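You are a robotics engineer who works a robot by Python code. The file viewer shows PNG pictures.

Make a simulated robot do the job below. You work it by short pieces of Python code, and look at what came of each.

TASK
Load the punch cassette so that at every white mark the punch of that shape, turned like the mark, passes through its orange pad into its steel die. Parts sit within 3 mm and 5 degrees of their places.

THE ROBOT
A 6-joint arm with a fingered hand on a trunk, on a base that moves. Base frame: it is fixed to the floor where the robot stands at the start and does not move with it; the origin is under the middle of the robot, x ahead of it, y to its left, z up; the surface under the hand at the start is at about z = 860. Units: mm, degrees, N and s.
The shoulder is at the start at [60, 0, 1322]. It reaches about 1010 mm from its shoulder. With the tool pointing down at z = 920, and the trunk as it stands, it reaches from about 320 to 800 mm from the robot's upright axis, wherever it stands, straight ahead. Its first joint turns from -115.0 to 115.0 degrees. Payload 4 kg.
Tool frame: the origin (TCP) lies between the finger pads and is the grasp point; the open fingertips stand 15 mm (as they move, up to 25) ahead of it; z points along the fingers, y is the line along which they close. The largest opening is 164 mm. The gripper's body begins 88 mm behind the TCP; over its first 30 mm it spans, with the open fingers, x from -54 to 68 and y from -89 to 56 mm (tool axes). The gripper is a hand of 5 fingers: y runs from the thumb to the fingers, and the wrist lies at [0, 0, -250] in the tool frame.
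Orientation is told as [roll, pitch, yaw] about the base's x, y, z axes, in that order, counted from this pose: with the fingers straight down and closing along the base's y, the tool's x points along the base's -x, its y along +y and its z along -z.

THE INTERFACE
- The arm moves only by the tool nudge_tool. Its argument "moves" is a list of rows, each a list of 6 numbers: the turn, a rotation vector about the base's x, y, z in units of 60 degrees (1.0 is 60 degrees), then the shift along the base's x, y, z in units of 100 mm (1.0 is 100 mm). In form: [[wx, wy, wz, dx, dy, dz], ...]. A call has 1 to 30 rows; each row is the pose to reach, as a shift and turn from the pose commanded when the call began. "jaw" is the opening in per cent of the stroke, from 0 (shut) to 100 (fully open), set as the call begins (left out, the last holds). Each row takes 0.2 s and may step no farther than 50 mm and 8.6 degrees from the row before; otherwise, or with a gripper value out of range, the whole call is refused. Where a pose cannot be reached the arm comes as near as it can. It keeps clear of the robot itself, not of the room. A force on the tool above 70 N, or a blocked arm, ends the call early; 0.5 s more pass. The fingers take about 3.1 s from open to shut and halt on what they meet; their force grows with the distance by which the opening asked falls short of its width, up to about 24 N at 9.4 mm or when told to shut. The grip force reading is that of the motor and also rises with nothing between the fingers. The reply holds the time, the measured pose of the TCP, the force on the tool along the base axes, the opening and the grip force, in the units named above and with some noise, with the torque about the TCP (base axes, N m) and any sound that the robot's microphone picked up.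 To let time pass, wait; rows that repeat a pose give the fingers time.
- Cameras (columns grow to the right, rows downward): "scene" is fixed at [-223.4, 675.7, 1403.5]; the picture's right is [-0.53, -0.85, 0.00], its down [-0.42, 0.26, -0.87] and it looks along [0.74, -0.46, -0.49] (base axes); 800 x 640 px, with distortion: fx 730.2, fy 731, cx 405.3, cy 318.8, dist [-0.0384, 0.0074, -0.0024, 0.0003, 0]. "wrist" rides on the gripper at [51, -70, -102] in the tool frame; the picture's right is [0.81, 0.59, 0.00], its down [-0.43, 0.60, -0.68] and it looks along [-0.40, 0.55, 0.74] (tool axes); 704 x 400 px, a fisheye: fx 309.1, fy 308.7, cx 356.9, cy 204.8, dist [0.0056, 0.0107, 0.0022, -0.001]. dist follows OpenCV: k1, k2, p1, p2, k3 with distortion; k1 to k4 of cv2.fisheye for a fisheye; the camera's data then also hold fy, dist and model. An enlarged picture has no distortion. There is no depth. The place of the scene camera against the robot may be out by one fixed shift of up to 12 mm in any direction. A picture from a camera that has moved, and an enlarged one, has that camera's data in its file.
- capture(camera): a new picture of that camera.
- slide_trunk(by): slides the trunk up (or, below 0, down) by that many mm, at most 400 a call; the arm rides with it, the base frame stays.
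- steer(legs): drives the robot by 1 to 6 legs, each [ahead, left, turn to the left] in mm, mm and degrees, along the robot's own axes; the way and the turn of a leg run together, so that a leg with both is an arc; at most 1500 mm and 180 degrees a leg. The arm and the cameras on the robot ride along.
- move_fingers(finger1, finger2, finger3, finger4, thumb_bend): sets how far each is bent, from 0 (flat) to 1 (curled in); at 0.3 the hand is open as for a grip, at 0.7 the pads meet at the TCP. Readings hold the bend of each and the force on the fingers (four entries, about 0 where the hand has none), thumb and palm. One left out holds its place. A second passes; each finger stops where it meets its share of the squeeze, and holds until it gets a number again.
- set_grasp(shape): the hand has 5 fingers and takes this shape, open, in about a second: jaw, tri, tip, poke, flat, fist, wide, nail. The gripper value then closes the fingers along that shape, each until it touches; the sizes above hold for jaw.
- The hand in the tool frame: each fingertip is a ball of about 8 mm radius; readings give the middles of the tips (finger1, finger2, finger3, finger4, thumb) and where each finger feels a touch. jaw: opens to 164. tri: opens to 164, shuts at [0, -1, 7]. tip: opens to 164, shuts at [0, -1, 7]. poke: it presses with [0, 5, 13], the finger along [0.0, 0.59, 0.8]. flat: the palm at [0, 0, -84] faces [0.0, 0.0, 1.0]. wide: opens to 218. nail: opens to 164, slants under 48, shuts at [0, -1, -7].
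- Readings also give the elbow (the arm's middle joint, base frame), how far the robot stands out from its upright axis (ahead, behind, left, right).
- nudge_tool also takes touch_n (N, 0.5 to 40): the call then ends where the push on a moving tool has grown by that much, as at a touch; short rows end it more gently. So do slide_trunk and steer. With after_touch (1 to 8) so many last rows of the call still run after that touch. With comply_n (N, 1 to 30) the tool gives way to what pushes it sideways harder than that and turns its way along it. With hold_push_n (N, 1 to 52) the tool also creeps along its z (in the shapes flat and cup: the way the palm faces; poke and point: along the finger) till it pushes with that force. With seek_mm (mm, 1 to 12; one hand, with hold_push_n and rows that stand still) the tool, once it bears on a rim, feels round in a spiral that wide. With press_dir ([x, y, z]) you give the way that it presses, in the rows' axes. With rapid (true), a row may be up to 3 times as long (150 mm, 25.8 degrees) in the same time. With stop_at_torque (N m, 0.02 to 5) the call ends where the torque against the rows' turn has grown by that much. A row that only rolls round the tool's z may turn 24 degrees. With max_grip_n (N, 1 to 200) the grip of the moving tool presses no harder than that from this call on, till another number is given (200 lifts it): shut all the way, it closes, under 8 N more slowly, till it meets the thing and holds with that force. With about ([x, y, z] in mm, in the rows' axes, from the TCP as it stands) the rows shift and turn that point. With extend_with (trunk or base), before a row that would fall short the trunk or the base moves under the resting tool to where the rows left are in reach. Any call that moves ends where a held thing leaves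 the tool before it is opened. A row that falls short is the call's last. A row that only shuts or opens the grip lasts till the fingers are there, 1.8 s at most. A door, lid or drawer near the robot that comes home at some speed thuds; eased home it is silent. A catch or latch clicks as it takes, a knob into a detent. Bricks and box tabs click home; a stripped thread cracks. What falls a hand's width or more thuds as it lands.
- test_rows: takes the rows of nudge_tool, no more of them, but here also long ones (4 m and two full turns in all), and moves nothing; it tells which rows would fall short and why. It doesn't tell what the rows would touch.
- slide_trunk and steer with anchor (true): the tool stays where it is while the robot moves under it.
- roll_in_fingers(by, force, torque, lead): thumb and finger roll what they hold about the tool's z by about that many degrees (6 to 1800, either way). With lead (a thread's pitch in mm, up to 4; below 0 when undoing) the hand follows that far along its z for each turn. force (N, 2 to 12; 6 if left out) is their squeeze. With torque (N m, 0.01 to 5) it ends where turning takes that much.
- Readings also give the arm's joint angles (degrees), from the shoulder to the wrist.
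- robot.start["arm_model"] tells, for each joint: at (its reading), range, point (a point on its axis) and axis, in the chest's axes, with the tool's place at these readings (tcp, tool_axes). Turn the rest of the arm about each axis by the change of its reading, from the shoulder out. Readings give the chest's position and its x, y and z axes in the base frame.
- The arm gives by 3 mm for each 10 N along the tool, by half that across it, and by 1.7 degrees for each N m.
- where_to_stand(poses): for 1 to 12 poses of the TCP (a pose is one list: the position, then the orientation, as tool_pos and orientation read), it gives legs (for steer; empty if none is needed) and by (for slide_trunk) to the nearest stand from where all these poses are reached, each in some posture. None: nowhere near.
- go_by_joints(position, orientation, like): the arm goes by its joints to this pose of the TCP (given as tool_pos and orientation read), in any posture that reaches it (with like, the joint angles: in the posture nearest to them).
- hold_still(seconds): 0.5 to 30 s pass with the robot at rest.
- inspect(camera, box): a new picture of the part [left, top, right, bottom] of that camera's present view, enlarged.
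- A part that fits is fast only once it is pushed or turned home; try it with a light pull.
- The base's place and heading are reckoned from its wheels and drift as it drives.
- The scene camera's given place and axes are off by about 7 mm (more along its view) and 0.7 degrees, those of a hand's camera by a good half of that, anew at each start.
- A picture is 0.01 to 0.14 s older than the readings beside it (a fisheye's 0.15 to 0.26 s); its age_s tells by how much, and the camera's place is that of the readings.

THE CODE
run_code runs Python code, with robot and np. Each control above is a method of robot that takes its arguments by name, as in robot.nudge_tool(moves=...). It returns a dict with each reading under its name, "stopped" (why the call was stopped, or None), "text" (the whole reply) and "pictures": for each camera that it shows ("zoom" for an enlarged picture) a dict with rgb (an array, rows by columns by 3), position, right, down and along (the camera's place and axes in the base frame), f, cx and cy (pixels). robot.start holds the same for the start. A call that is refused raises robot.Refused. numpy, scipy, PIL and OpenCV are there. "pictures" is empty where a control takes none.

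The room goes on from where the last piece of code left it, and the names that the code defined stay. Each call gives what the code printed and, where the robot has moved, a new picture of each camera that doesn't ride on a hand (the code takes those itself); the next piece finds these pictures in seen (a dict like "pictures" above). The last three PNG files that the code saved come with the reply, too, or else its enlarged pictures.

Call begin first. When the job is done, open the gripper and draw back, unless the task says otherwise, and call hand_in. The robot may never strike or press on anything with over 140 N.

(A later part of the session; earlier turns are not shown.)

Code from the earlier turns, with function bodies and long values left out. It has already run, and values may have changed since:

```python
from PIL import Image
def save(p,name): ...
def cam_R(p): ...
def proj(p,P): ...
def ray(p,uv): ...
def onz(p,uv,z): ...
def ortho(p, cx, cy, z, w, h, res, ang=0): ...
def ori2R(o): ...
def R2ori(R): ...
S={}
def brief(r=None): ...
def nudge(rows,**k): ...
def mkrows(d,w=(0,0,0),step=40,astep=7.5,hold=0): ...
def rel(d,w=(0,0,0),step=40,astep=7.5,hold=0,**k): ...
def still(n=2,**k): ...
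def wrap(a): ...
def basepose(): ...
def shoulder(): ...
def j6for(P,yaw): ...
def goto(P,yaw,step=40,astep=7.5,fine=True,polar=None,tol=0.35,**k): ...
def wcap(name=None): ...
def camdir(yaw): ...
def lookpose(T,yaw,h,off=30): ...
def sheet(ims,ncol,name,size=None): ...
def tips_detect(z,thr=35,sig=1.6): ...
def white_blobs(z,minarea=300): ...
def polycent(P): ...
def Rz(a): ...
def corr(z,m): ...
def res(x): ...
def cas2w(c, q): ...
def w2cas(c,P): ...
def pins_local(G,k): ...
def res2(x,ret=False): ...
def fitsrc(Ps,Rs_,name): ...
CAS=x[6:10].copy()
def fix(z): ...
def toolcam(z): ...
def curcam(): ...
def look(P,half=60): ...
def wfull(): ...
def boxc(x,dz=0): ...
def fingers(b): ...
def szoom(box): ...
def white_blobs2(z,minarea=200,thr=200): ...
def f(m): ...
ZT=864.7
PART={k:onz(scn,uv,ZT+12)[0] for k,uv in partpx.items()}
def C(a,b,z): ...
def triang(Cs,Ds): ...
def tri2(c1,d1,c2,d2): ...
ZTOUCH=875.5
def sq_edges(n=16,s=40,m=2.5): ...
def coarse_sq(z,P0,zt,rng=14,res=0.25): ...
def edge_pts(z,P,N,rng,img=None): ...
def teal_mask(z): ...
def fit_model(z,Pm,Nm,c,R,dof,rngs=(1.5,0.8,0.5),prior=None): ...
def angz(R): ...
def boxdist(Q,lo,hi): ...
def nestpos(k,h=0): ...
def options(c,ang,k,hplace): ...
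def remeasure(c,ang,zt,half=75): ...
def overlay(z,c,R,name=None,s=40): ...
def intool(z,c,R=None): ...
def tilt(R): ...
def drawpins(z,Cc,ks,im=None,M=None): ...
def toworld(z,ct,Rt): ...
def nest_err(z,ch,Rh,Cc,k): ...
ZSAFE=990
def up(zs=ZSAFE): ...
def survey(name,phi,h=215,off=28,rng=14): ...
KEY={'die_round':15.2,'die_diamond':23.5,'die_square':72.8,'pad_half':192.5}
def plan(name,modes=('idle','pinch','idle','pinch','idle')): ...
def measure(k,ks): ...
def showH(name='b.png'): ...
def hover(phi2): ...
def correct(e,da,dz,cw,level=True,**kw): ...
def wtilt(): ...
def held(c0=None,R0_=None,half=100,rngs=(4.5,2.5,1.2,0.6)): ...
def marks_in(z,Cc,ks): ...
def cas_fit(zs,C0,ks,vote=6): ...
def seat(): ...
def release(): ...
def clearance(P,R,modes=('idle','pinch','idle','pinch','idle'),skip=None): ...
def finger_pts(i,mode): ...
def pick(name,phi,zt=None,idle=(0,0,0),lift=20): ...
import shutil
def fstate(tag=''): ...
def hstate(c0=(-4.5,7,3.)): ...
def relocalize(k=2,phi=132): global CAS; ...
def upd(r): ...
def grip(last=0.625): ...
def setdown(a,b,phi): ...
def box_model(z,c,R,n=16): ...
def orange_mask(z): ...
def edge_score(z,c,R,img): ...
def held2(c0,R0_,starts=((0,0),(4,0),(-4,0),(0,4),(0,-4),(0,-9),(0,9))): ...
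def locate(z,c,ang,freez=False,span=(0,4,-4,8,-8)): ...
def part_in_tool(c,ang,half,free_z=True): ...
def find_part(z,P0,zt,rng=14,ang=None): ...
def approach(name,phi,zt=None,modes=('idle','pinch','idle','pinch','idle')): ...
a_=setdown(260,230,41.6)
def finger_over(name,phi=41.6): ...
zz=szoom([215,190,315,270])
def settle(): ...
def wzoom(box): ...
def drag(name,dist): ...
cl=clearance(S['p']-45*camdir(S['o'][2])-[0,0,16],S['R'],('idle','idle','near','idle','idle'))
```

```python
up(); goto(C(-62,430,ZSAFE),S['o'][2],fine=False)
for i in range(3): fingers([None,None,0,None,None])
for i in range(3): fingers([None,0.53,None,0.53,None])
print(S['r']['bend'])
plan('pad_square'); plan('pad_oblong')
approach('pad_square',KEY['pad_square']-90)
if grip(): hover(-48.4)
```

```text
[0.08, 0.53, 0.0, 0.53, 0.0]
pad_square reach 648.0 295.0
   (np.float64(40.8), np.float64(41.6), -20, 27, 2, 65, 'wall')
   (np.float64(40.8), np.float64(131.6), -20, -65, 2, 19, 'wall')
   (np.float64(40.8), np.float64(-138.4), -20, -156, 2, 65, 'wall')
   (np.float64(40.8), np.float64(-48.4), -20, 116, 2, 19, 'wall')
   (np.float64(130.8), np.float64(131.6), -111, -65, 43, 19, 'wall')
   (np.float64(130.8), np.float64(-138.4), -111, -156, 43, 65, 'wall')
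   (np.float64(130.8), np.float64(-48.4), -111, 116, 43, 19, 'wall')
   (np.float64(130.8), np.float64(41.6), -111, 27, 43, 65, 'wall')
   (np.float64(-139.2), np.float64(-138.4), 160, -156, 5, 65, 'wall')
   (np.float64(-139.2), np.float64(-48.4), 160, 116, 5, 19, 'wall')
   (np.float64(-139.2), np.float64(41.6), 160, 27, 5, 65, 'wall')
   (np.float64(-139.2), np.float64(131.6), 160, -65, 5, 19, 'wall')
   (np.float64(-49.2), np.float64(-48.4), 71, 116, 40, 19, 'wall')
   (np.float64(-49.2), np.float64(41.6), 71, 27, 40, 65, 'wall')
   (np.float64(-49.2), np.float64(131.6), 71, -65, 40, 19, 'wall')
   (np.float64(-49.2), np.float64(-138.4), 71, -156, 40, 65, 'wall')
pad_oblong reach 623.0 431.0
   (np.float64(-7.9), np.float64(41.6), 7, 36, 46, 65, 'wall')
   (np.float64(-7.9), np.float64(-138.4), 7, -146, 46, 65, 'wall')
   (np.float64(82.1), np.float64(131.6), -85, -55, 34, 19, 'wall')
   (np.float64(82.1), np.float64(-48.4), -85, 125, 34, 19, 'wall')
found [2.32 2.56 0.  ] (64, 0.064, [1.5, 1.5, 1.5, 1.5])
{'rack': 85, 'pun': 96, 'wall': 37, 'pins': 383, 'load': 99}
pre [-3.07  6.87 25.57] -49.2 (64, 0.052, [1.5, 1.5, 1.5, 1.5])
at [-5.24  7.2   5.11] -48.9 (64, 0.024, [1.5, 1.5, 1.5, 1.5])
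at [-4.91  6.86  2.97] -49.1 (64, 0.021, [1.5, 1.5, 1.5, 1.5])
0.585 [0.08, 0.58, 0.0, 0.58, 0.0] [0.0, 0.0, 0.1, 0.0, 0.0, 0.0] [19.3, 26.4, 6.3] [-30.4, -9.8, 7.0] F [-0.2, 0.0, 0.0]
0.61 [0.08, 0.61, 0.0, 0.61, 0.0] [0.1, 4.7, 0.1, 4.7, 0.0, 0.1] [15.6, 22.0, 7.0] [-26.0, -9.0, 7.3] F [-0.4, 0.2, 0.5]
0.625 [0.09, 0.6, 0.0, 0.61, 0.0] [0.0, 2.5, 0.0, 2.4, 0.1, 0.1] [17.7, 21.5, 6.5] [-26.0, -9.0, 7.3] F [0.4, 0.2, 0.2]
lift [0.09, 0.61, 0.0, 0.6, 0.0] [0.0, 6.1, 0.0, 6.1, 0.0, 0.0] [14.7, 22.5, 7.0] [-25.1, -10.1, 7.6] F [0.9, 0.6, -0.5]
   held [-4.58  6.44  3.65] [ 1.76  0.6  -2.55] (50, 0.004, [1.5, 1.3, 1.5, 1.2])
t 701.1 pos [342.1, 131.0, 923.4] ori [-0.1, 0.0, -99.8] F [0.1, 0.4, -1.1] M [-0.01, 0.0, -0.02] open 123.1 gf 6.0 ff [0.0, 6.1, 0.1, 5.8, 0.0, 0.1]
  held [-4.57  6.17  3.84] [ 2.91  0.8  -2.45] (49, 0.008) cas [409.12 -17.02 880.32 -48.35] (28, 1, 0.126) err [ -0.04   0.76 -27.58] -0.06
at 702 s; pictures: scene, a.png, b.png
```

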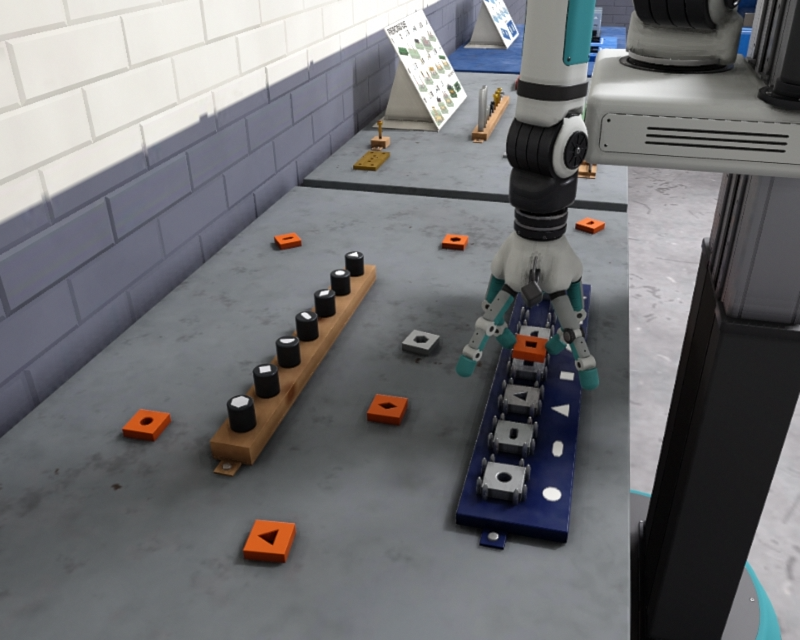

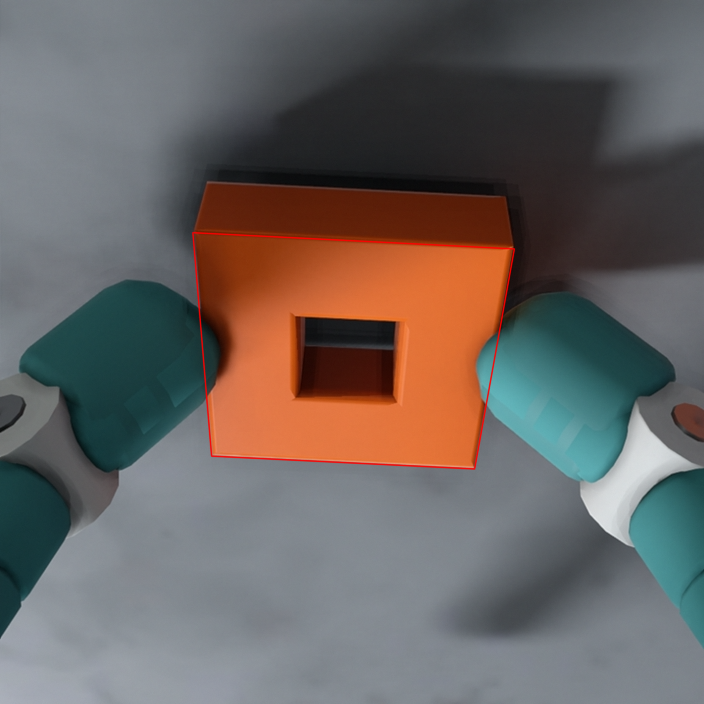

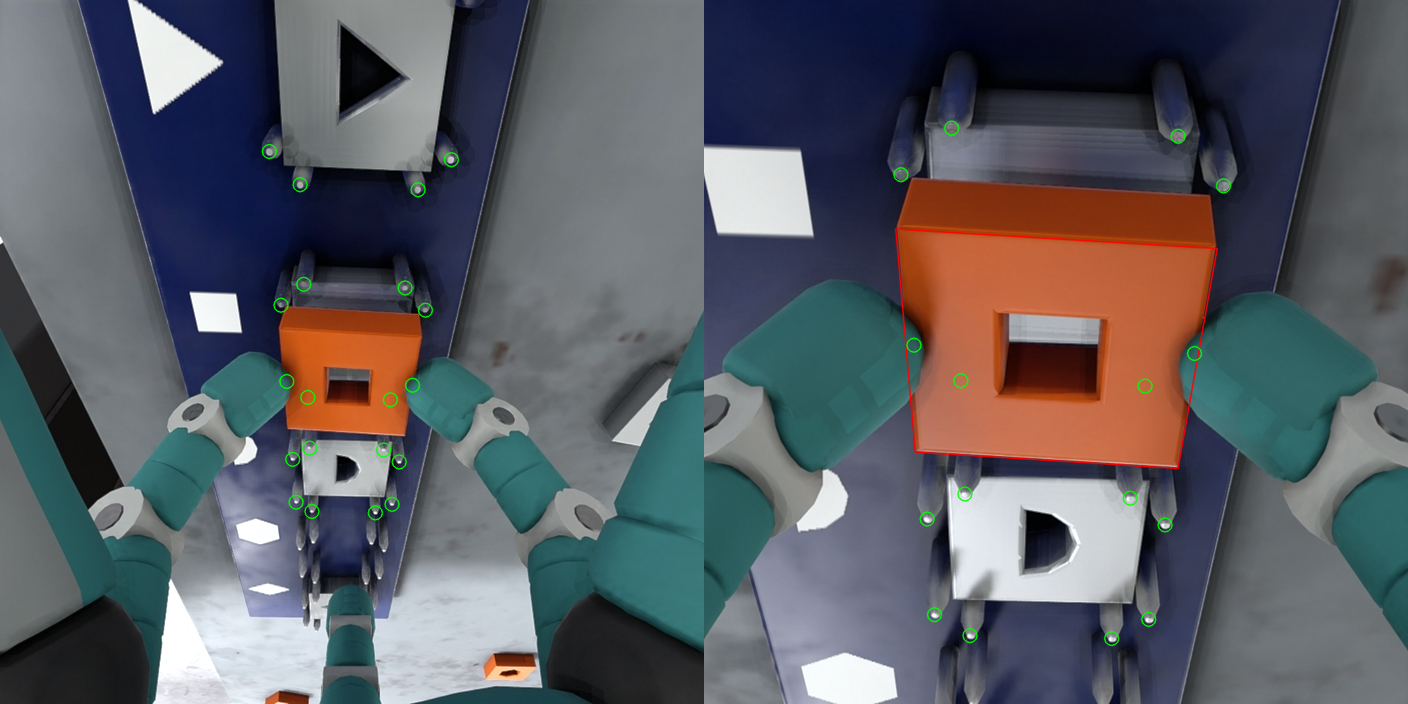

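```python
if seat():
    shutil.copy('b.png','b1.png')
    approach('pad_oblong',KEY['pad_oblong']+90)
    if grip(): hover(-48.4)
```

```text
held [-4.62  6.23  3.95] [ 3.02  0.74 -2.4 ] (50, 0.005) cas [409.94 -16.43 881.14 -48.36] (26, 2, 0.188) err [  0.33  -0.05 -21.87] -0.09
  held [-4.56  6.15  3.82] [ 2.95  0.77 -2.43] (50, 0.006) cas [409.1  -16.35 880.99 -48.33] (25, 1, 0.208) err [ -0.48   0.26 -16.94] -0.06
STOPPED: stopped in row 7: the force on the tool changed by as much as was asked; the commanded pose now lies on the row's line, as far along as the tool got
t 707.5 pos [341.2, 131.2, 906.9] ori [-0.5, -2.3, -99.8] F [-1.2, -1.1, 2.1] M [0.02, -0.03, -0.08] open 123.1 gf 5.4 ff [0.0, 5.4, 0.0, 5.5, 0.0, 0.0]
  held [-4.17  6.94  3.07] [ 2.17  1.49 -0.77] (50, 0.003) cas [408.99 -17.86 880.18 -48.41] (27, 2, 0.134) err [  0.15  -0.26 -11.95] -1.59
tilt 0.5629023946795074
t 708.9 pos [341.2, 131.7, 906.6] ori [-0.6, -2.4, -99.9] F [-0.2, -0.6, 0.9] M [0.0, 0.02, 0.0] open 123.1 gf 0.0 ff [0.1, 0.0, 0.1, 0.0, 0.1, 0.2]
  held [-4.63  6.96  2.88] [ 2.26  1.54 -0.93] (64, 0.004) cas [408.92 -17.94 880.07 -48.45] (27, 4, 0.091) err [  0.23  -0.38 -12.14] -1.54
SEATED pad_square [  0.23  -0.38 -12.14] -1.537438490273125 0.5918201268452582
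found [0.32 0.74 0.  ] (64, 0.068, [1.5, 1.5, 1.5, 1.5])
{'rack': 115, 'pun': 99, 'wall': 33, 'pins': 338, 'load': 99}
pre [-4.76  7.54 24.96] 82.0 (64, 0.003, [1.5, 1.5, 1.5, 1.5])
at [-5.26  7.08  3.81] 82.0 (64, 0.009, [1.5, 1.5, 1.5, 1.5])
at [-5.2   6.89  2.64] 82.0 (64, 0.012, [1.5, 1.5, 1.5, 1.5])
0.585 [0.09, 0.58, 0.0, 0.58, 0.0] [0.0, 0.0, 0.1, 0.0, 0.0, 0.0] [19.7, 25.9, 7.6] [-31.4, -10.3, 7.0] F [-0.3, -0.6, -0.2]
0.61 [0.09, 0.6, 0.0, 0.61, 0.0] [0.0, 4.8, 0.0, 4.9, 0.1, 0.0] [17.5, 21.1, 7.0] [-25.8, -9.2, 6.5] F [0.1, -0.6, 0.1]
0.625 [0.09, 0.61, 0.0, 0.6, 0.0] [0.0, 2.7, 0.1, 2.8, 0.0, 0.0] [16.6, 21.0, 7.6] [-26.4, -9.3, 7.4] F [0.5, 0.8, 0.2]
lift [0.09, 0.61, 0.0, 0.6, 0.0] [0.0, 6.6, 0.0, 6.7, 0.1, 0.0] [16.3, 20.0, 6.4] [-25.8, -8.3, 7.3] F [-1.0, -0.2, -0.2]
   held [-4.68  6.2   2.29] [0.04 0.2  2.6 ] (48, 0.004, [1.5, 1.4, 1.5, 1.4])
t 743.5 pos [244.9, 243.6, 922.6] ori [0.3, -0.1, -105.0] F [0.2, -0.4, 1.1] M [-0.02, 0.02, 0.0] open 123.1 gf 6.9 ff [0.1, 6.6, 0.0, 6.6, 0.0, 0.1]
  held [-4.95  6.79  2.36] [-0.64  1.13  2.45] (48, 0.003) cas [408.44 -17.09 880.06 -48.37] (27, 2, 0.133) err [ -1.72   0.25 -28.45] 0.29
at 744 s; pictures: scene, b1.png, a.png, b.png
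```

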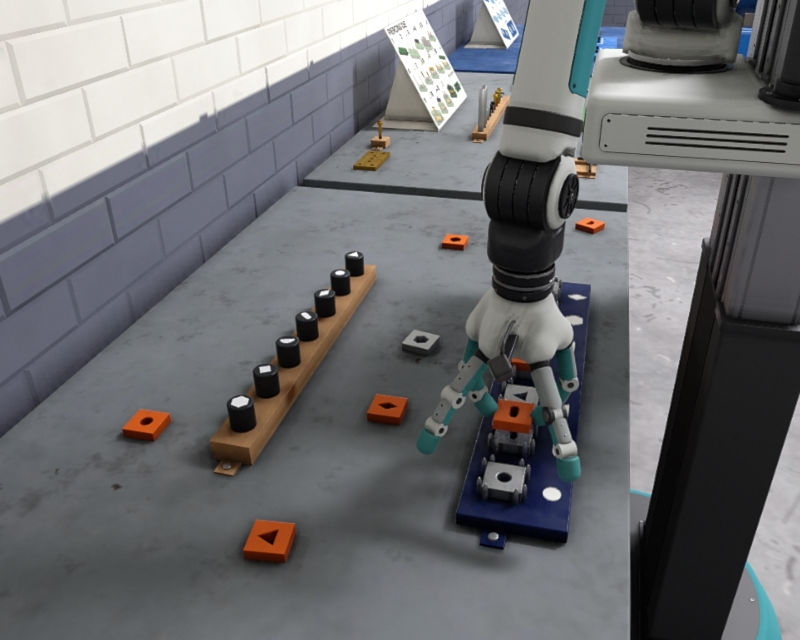

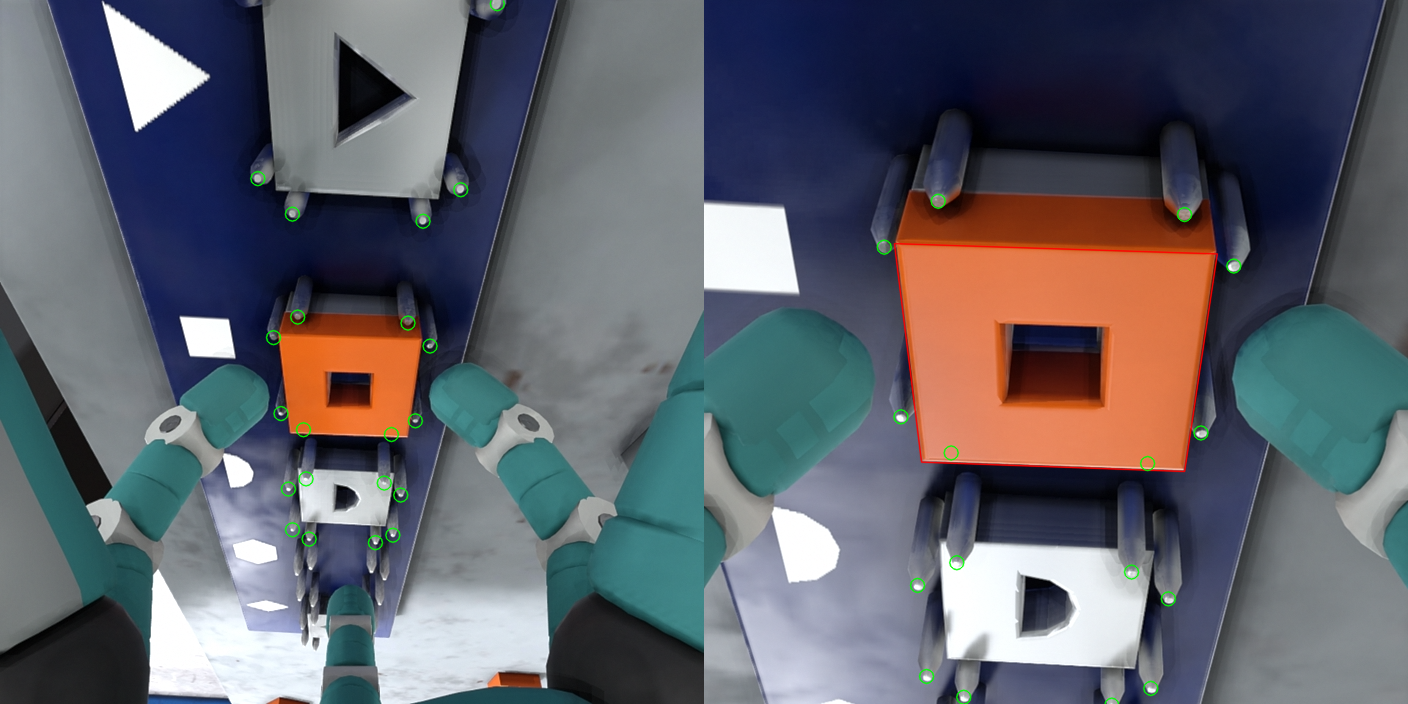

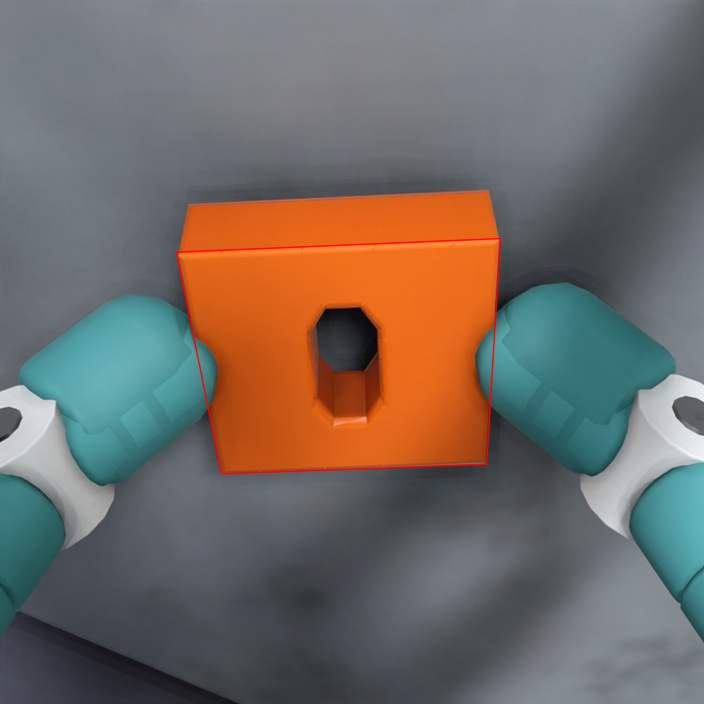

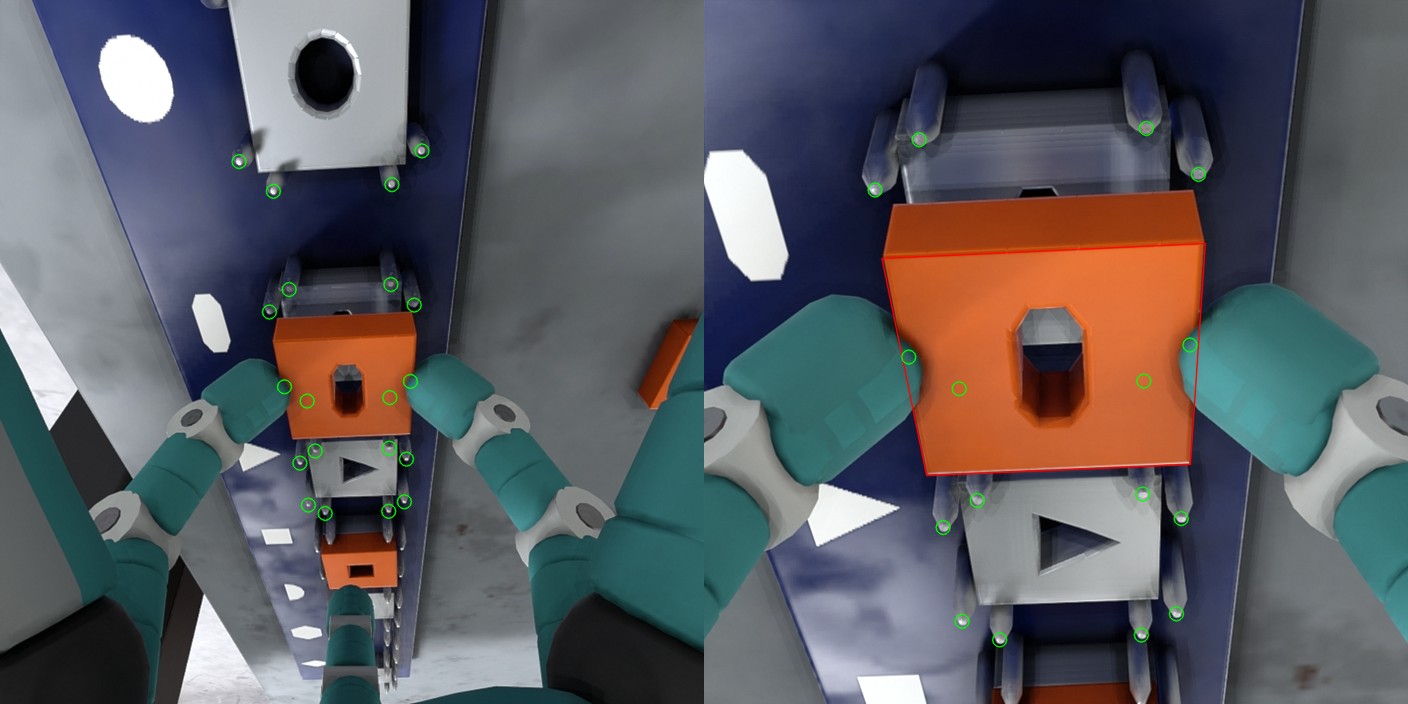

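```python
if seat():
    shutil.copy('b.png','b1.png')
    up(); goto(C(-250,200,1020),S['o'][2],fine=False)
    r=upd(robot.steer(legs=[[0,45,0]])); print(w2cas(CAS,r['chest position']))
    relocalize(1,131.6)
    plan('pad_round'); plan('pad_tri')
```

```text
held [-4.94  6.78  2.34] [-0.7   1.13  2.43] (48, 0.007) cas [408.63 -17.27 880.48 -48.32] (28, 3, 0.203) err [  0.22   0.26 -22.07] -0.19
  held [-4.85  6.7   2.28] [-0.66  1.53  2.47] (48, 0.006) cas [408.27 -16.9  880.83 -48.28] (26, 3, 0.167) err [  0.06   0.41 -16.78] -0.23
STOPPED: stopped in row 6: the force on the tool changed by as much as was asked; the commanded pose now lies on the row's line, as far along as the tool got
t 749.7 pos [243.9, 243.2, 906.1] ori [0.4, 0.0, -104.4] F [-0.4, -0.1, 2.1] M [-0.05, -0.01, 0.04] open 123.1 gf 3.9 ff [0.0, 3.5, 0.1, 4.3, 0.0, 0.1]
  held [-4.35  6.38  2.67] [-0.15  0.93  1.19] (48, 0.01) cas [408.93 -16.93 879.94 -48.26] (25, 3, 0.122) err [ -0.    -0.54 -12.19] 0.98
tilt 0.5835152058689478
t 751.1 pos [243.3, 242.2, 905.6] ori [0.4, 0.0, -104.4] F [0.0, -0.4, 0.5] M [0.01, -0.02, -0.05] open 123.1 gf 0.0 ff [0.0, 0.0, 0.1, 0.0, 0.1, 0.1]
  held [-4.45  6.18  1.69] [-0.15  0.9   1.56] (64, 0.01) cas [407.67 -17.96 879.92 -48.29] (29, 3, 0.114) err [  0.06  -0.4  -12.24] 0.67
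SEATED pad_oblong [  0.06  -0.4  -12.24] 0.6709535893888798 0.5494945185570989
[  65.3  -150.14  442.15]
marks [[ 1.   -1.87]
 [ 1.1  -1.64]
 [ 0.62 -1.46]]
[408.79 -18.96 879.6  -48.23] (22, 0.055)
pad_round reach 705.0 456.0
   (np.float64(133.3), np.float64(131.8), -91, -54, 23, 41, 'rack')
   (np.float64(133.3), np.float64(-138.2), -91, -145, 23, 65, 'rack')
   (np.float64(133.3), np.float64(-48.2), -91, 126, 23, 14, 'rack')
   (np.float64(133.3), np.float64(41.8), -91, 37, 23, 65, 'rack')
   (np.float64(-46.7), np.float64(-48.2), 90, 126, 36, 14, 'rack')
   (np.float64(-46.7), np.float64(41.8), 90, 37, 36, 65, 'rack')
   (np.float64(-46.7), np.float64(131.8), 90, -54, 36, 41, 'rack')
   (np.float64(-46.7), np.float64(-138.2), 90, -145, 36, 65, 'rack')
pad_tri reach 654.0 319.0
   (np.float64(49.2), np.float64(41.8), 15, 29, 66, 65, 'rack')
   (np.float64(139.2), np.float64(131.8), -76, -63, 3, 14, 'rack')
   (np.float64(-130.8), np.float64(-138.2), -166, -154, 42, 65, 'rack')
   (np.float64(-40.8), np.float64(-48.2), 105, 118, 45, 14, 'rack')
at 764 s; pictures: scene, b1.png, b.png
```

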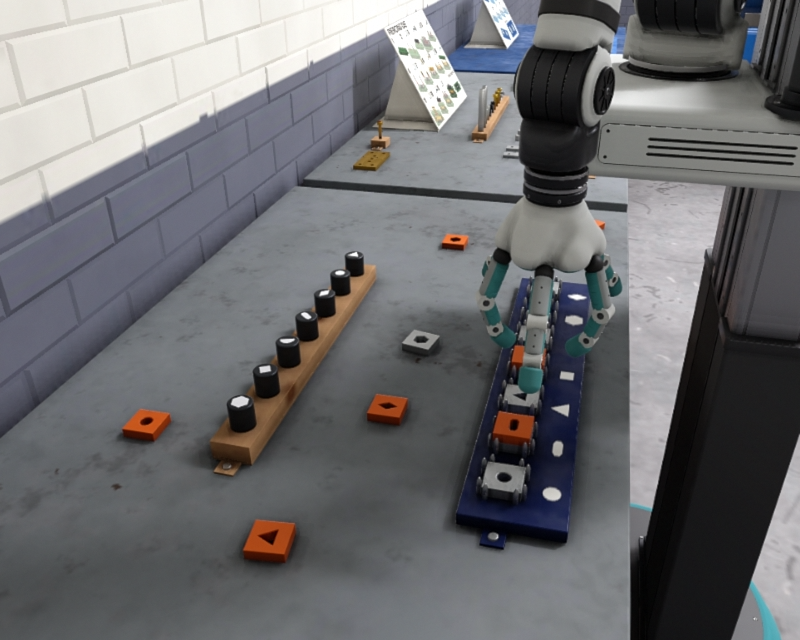

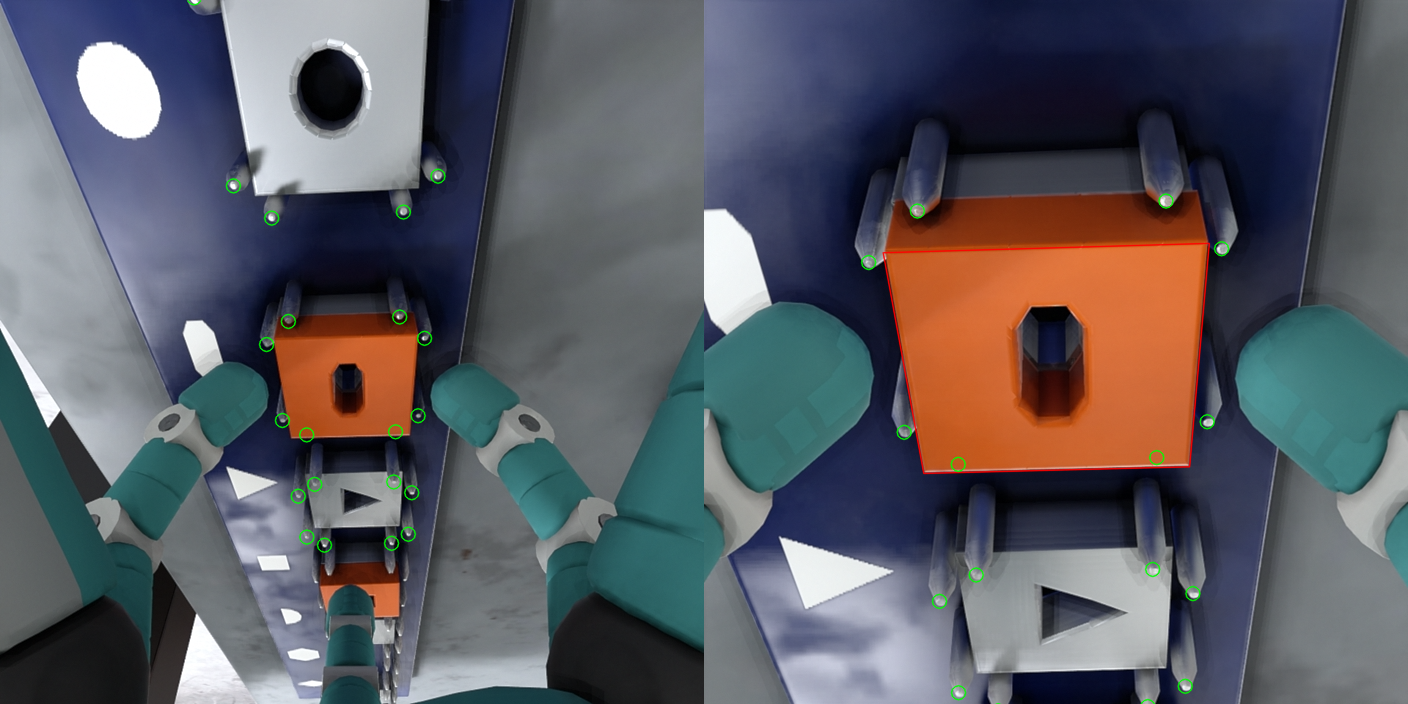

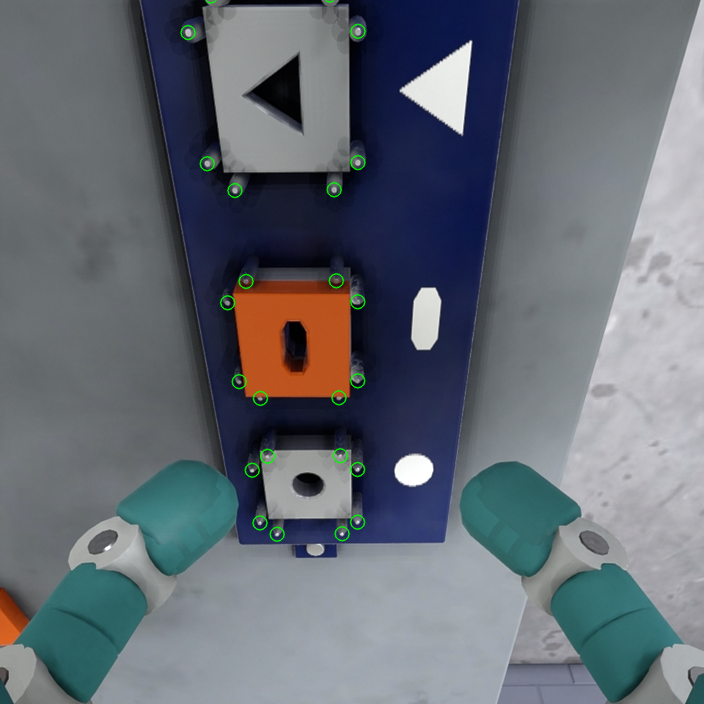

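```python
approach('pad_round',KEY['pad_round']-90)
if grip():
    hover(CAS[3])
    if seat():
        shutil.copy('b.png','b1.png')
        approach('pad_tri',KEY['pad_tri']-90)
        if grip(): hover(CAS[3])
```

```text
found [3.98 2.61 0.  ] (64, 0.005, [1.5, 1.5, 1.5, 1.5])
{'rack': 41, 'pun': 44, 'wall': 101, 'pins': 328, 'load': 99}
pre [-5.48  7.96 23.74] -46.9 (64, 0.047, [1.5, 1.5, 1.5, 1.5])
at [-4.81  6.48  4.95] -47.0 (64, 0.061, [1.5, 1.5, 1.5, 1.5])
at [-5.25  8.01  4.17] -46.9 (64, 0.056, [1.5, 1.5, 1.5, 1.5])
at [-4.85  7.97  2.65] -46.9 (64, 0.061, [1.5, 1.5, 1.5, 1.5])
0.585 [0.09, 0.58, 0.0, 0.58, 0.0] [0.0, 0.0, 0.0, 0.0, 0.1, 0.1] [19.4, 25.9, 7.1] [-31.4, -9.8, 5.8] F [-0.2, -0.3, 0.4]
0.61 [0.09, 0.61, 0.0, 0.61, 0.0] [0.0, 4.8, 0.1, 4.7, 0.0, 0.0] [16.4, 21.9, 7.5] [-25.9, -8.7, 6.1] F [1.0, -0.1, 0.1]
0.625 [0.09, 0.61, 0.0, 0.59, 0.0] [0.0, 2.6, 0.0, 2.5, 0.0, 0.0] [16.0, 21.3, 7.7] [-26.4, -8.3, 7.2] F [1.0, 0.8, 0.6]
lift [0.09, 0.6, 0.0, 0.6, 0.0] [0.0, 5.1, 0.0, 5.2, 0.1, 0.1] [15.8, 23.3, 6.9] [-26.8, -8.3, 6.9] F [-0.4, -0.1, -0.1]
   held [-5.6   7.99  1.24] [-0.68  0.4  -2.59] (49, 0.003, [1.5, 1.3, 1.5, 1.3])
t 796.0 pos [192.4, 297.4, 920.9] ori [0.2, 0.1, -99.4] F [-0.7, 1.3, -0.8] M [0.0, -0.03, -0.03] open 123.1 gf 5.4 ff [0.1, 5.3, 0.1, 5.3, 0.0, 0.0]
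  held [-5.4   7.82  1.09] [-0.76  0.61 -2.58] (49, 0.002) cas [407.97 -17.88 880.35 -48.38] (23, 2, 0.163) err [ -0.63   0.76 -27.56] -0.36
  held [-5.38  7.8   1.05] [-0.81  0.65 -2.63] (50, 0.007) cas [407.43 -17.58 881.18 -48.42] (19, 2, 0.183) err [ -0.95   1.21 -21.99] 0.19
  held [-5.4   7.83  1.09] [-0.78  0.61 -2.59] (49, 0.003) cas [407.33 -18.52 880.22 -48.43] (20, 2, 0.152) err [  0.08   0.11 -22.36] 0.15
  held [-5.28  7.85  1.04] [-0.9  -0.41 -2.55] (49, 0.002) cas [407.62 -17.89 881.11 -48.44] (18, 2, 0.16) err [  0.1    0.62 -15.29] 0.07
STOPPED: stopped in row 5: the force on the tool changed by as much as was asked; the commanded pose now lies on the row's line, as far along as the tool got
t 803.2 pos [192.0, 297.7, 906.4] ori [0.4, 0.2, -99.9] F [2.3, -2.7, 2.8] M [-0.04, -0.02, -0.03] open 123.1 gf 6.2 ff [0.0, 5.4, 0.0, 6.3, 0.0, 0.0]
  held [-4.44  7.01  0.99] [-0.29  0.85 -1.66] (49, 0.009) cas [407.92 -17.52 880.43 -48.32] (20, 2, 0.136) err [  0.26  -0.8  -12.19] -0.58
tilt 0.6025701155658615
t 804.6 pos [192.0, 297.2, 905.7] ori [0.3, 0.2, -100.0] F [-0.6, 0.3, -0.5] M [-0.01, -0.01, -0.02] open 123.1 gf 0.1 ff [0.0, 0.1, 0.0, 0.0, 0.0, 0.0]
  held [-5.27  8.23  0.55] [-0.38  0.68 -1.92] (64, 0.013) cas [408.69 -19.72 880.72 -48.42] (21, 4, 0.17) err [  0.26  -0.92 -12.25] -0.48
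SEATED pad_round [  0.26  -0.92 -12.25] -0.4827195102435411 0.5720580782829978
found [2.68 3.31 0.  ] (64, 0.062, [1.5, 1.5, 1.5, 1.5])
{'rack': 42, 'pun': 56, 'wall': 325, 'pins': 186, 'load': 99}
pre [-4.66  8.27 27.19] -41.1 (64, 0.045, [1.5, 1.5, 1.5, 1.5])
at [-5.98  7.15  5.19] -41.1 (64, 0.052, [1.5, 1.5, 1.5, 1.5])
at [-4.82  8.24  2.55] -41.1 (64, 0.033, [1.5, 1.5, 1.5, 1.5])
0.585 [0.09, 0.58, 0.0, 0.58, 0.0] [0.0, 0.1, 0.1, 0.0, 0.0, 0.1] [18.9, 26.7, 6.6] [-30.2, -10.2, 6.6] F [-0.4, -0.5, 0.2]
0.61 [0.09, 0.61, 0.0, 0.6, 0.0] [0.1, 4.9, 0.1, 4.9, 0.0, 0.1] [16.8, 20.2, 6.3] [-25.8, -9.2, 7.0] F [-0.3, 0.6, 0.0]
0.625 [0.09, 0.6, 0.0, 0.61, 0.0] [0.1, 6.8, 0.0, 7.4, 0.0, 0.0] [15.7, 22.0, 9.5] [-25.0, -7.8, 8.3] F [-1.2, -0.7, 2.1]
lift [0.09, 0.59, 0.0, 0.61, 0.0] [0.0, 6.7, 0.1, 6.8, 0.0, 0.0] [16.3, 23.3, 9.2] [-25.0, -7.8, 8.3] F [-0.3, -0.4, -0.1]
   held [-4.59  8.71  4.05] [ 0.05 -0.01 -1.19] (49, 0.019, [1.5, 1.2, 1.5, 1.2])
t 831.3 pos [290.9, 186.3, 924.7] ori [-0.1, 0.1, -101.4] F [-0.4, -0.3, -0.6] M [-0.01, 0.0, -0.03] open 123.0 gf 7.0 ff [0.0, 6.6, 0.1, 6.7, 0.0, 0.1]
  held [-4.16  8.13  3.86] [ 0.02 -1.3  -1.47] (50, 0.007) cas [408.33 -17.68 880.52 -48.37] (23, 2, 0.151) err [ -0.93   0.67 -28.78] 0.56
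at 832 s; pictures: scene, b1.png, a.png, b.png
```

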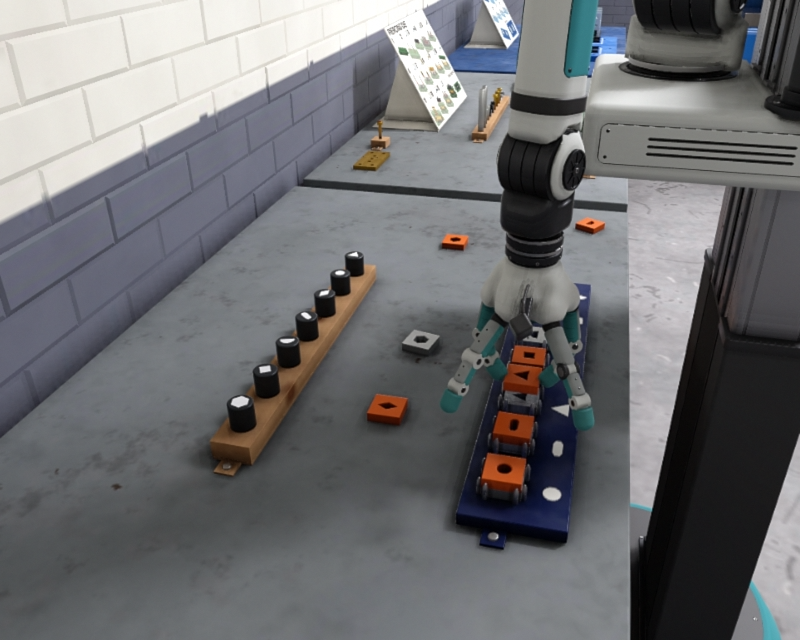

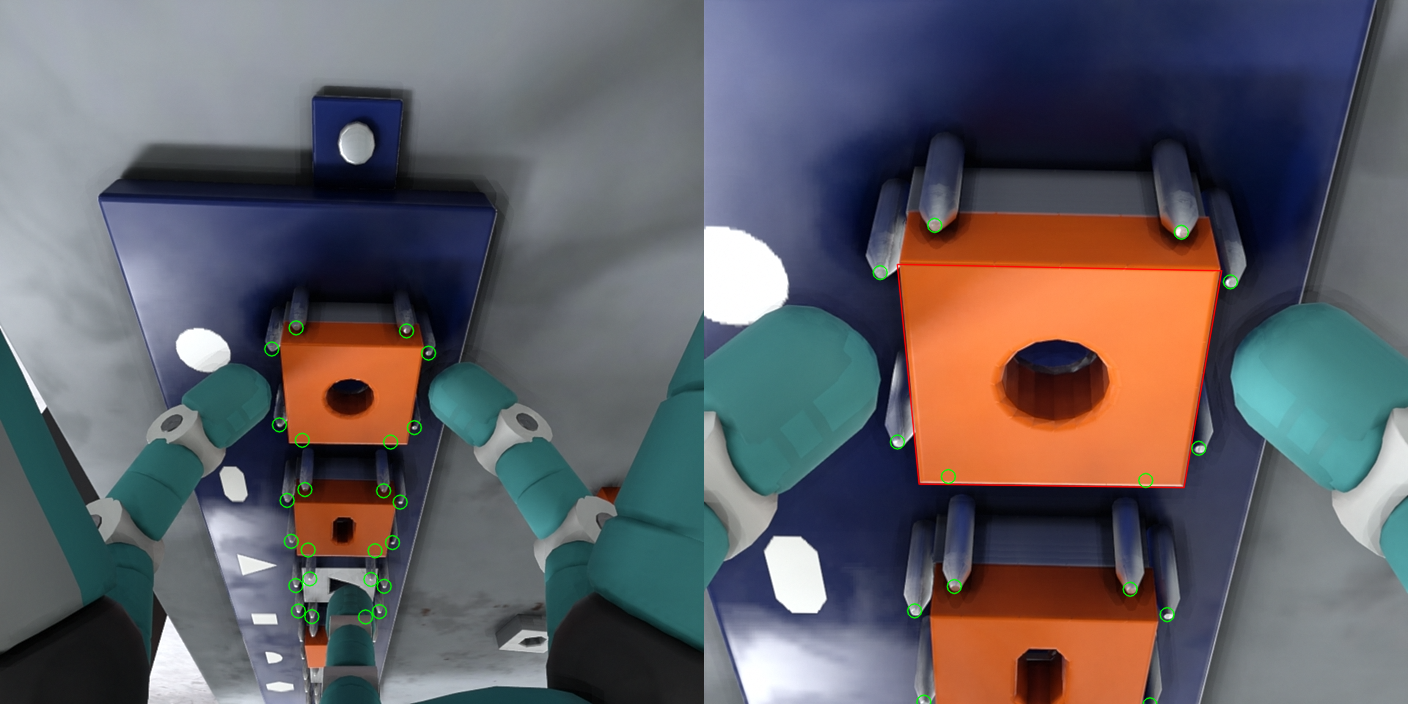

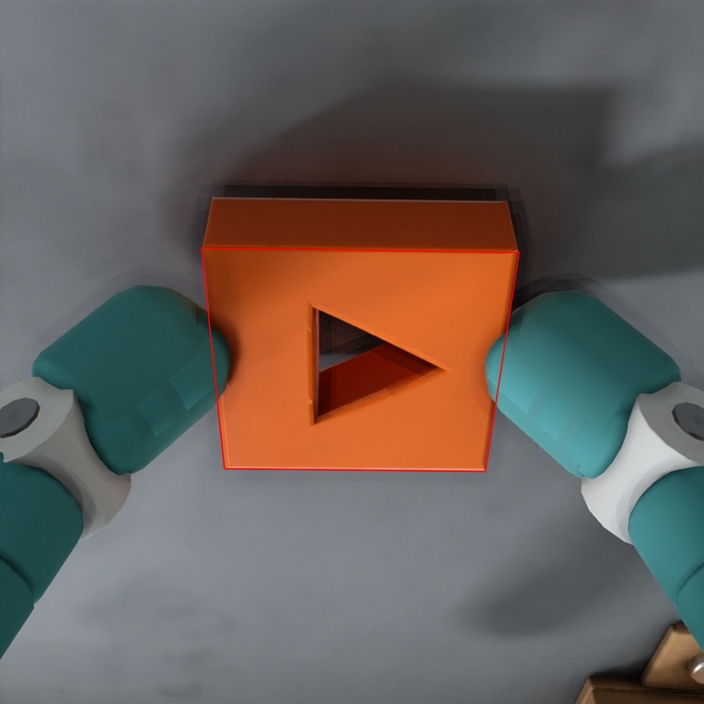

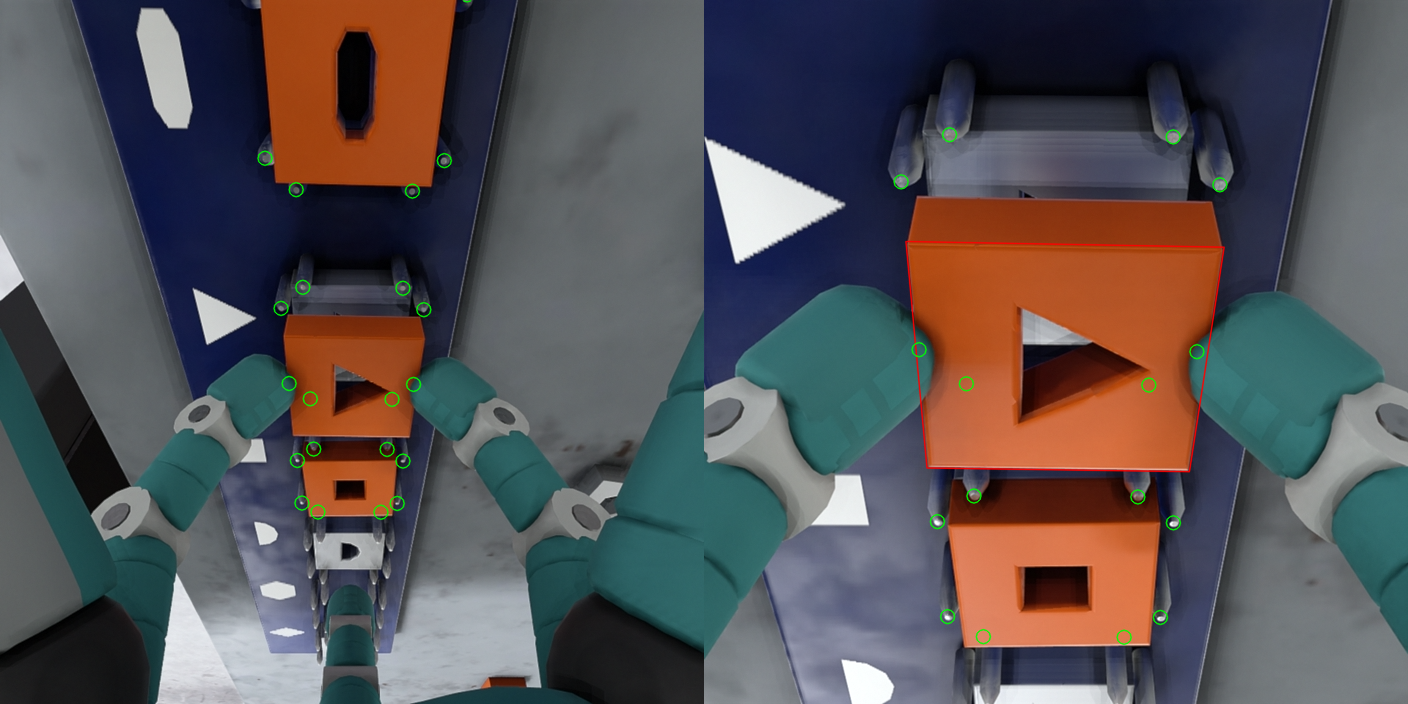

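```python
if seat():
    shutil.copy('b.png','b1.png')
    up(); goto(C(-60,280,1040),-20,fine=False)
    r=upd(robot.steer(legs=[[-185,0,0],[0,190,0]])); print(w2cas(CAS,r['chest position']))
    relocalize(4,-48.2)
    for n in('die_hex','pad_hex','pad_diamond','pad_half'): plan(n)
```

```text
held [-4.18  8.17  3.86] [ 0.02 -1.2  -1.47] (50, 0.003) cas [408.7  -18.38 880.29 -48.44] (22, 2, 0.2) err [ -0.57   0.79 -21.88] 0.02
  held [-4.2   8.17  3.89] [ 0.01 -1.24 -1.5 ] (50, 0.004) cas [408.55 -17.7  881.42 -48.43] (21, 2, 0.201) err [ -0.06  -0.32 -22.21] 0.04
  held [-4.22  8.18  3.86] [ 0.14 -1.13 -1.46] (50, 0.003) cas [408.3  -17.52 880.7  -48.46] (20, 2, 0.227) err [  0.13  -0.18 -16.56] 0.0
STOPPED: stopped in row 6: the force on the tool changed by as much as was asked; the commanded pose now lies on the row's line, as far along as the tool got
t 838.7 pos [291.0, 187.3, 908.1] ori [0.0, 0.1, -100.8] F [-0.3, 1.0, 1.1] M [0.0, -0.03, 0.04] open 123.0 gf 6.7 ff [0.0, 7.2, 0.0, 6.9, 0.0, 0.0]
  held [-3.9   8.19  3.64] [-0.05 -0.72 -1.44] (50, 0.004) cas [408.96 -17.07 880.02 -48.29] (24, 4, 0.202) err [  0.06  -0.23 -12.14] -0.0
tilt 0.5818939717158585
t 840.3 pos [291.1, 187.0, 908.0] ori [0.0, 0.0, -100.8] F [0.0, -0.3, -0.1] M [-0.01, 0.01, -0.03] open 123.0 gf 0.1 ff [0.0, 0.1, 0.0, 0.0, 0.0, 0.0]
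  held [-3.94  8.54  3.54] [-0.06  0.59 -1.37] (64, 0.004) cas [408.79 -17.15 880.01 -48.33] (26, 4, 0.164) err [ -0.09  -0.14 -12.14] -0.1
SEATED pad_tri [ -0.09  -0.14 -12.14] -0.09695133326290062 0.6722965447187377
[-126.36 -333.21  440.85]
marks [[ 0.17  0.92]
 [ 0.04  1.49]
 [-0.    1.79]
 [ 0.13  2.23]]
[410.07 -18.24 880.25 -48.48] (27, 0.044)
die_hex reach 485.0 349.0
   (np.float64(44.6), np.float64(41.5), -42, -57, -3, 57, 'rack')
   (np.float64(44.6), np.float64(-138.5), -42, 124, -3, 57, 'rack')
   (np.float64(134.6), np.float64(131.5), -133, -148, 30, 9, 'rack')
   (np.float64(134.6), np.float64(-48.5), -133, 35, 30, 11, 'rack')
   (np.float64(-135.4), np.float64(-138.5), 138, 124, -3, 57, 'rack')
   (np.float64(-135.4), np.float64(41.5), 138, -57, -3, 57, 'rack')
   (np.float64(-45.4), np.float64(-48.5), 49, 35, 42, 11, 'rack')
   (np.float64(-45.4), np.float64(131.5), 49, -148, 42, 9, 'rack')
pad_hex reach 633.0 349.0
   (np.float64(40.9), np.float64(41.5), -73, -57, 95, 65, 'pins')
   (np.float64(40.9), np.float64(-138.5), -73, 124, 95, 65, 'pins')
   (np.float64(130.9), np.float64(131.5), -163, -148, 99, 16, 'pun')
   (np.float64(130.9), np.float64(-48.5), -163, 35, 99, 19, 'pun')
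   (np.float64(-139.1), np.float64(-138.5), 108, 124, 93, 65, 'rack')
   (np.float64(-139.1), np.float64(41.5), 108, -57, 93, 65, 'rack')
   (np.float64(-49.1), np.float64(-48.5), 18, 35, 62, 19, 'rack')
   (np.float64(-49.1), np.float64(131.5), 18, -148, 62, 16, 'rack')
pad_diamond reach 502.0 381.0
   (np.float64(41.3), np.float64(41.5), -20, -68, -2, 65, 'rack')
   (np.float64(41.3), np.float64(-138.5), -20, 113, -2, 65, 'rack')
   (np.float64(131.3), np.float64(131.5), -111, -158, 38, 19, 'rack')
   (np.float64(131.3), np.float64(-48.5), -111, 24, 38, 41, 'rack')
   (np.float64(-138.7), np.float64(-138.5), 160, 113, 3, 65, 'rack')
   (np.float64(-138.7), np.float64(41.5), 160, -68, 3, 65, 'rack')
   (np.float64(-48.7), np.float64(-48.5), 71, 24, 38, 41, 'rack')
   (np.float64(-48.7), np.float64(131.5), 71, -158, 38, 19, 'rack')
pad_half reach 584.0 330.0
   (np.float64(-168.0), np.float64(41.5), 111, -45, 99, 65, 'pun')
   (np.float64(-78.0), np.float64(131.5), 22, -136, 99, 14, 'pun')
   (np.float64(12.0), np.float64(-138.5), -70, 135, 99, 65, 'pun')
   (np.float64(102.0), np.float64(-48.5), -160, 47, 99, 19, 'pun')
at 853 s; pictures: scene, b1.png, b.png
```

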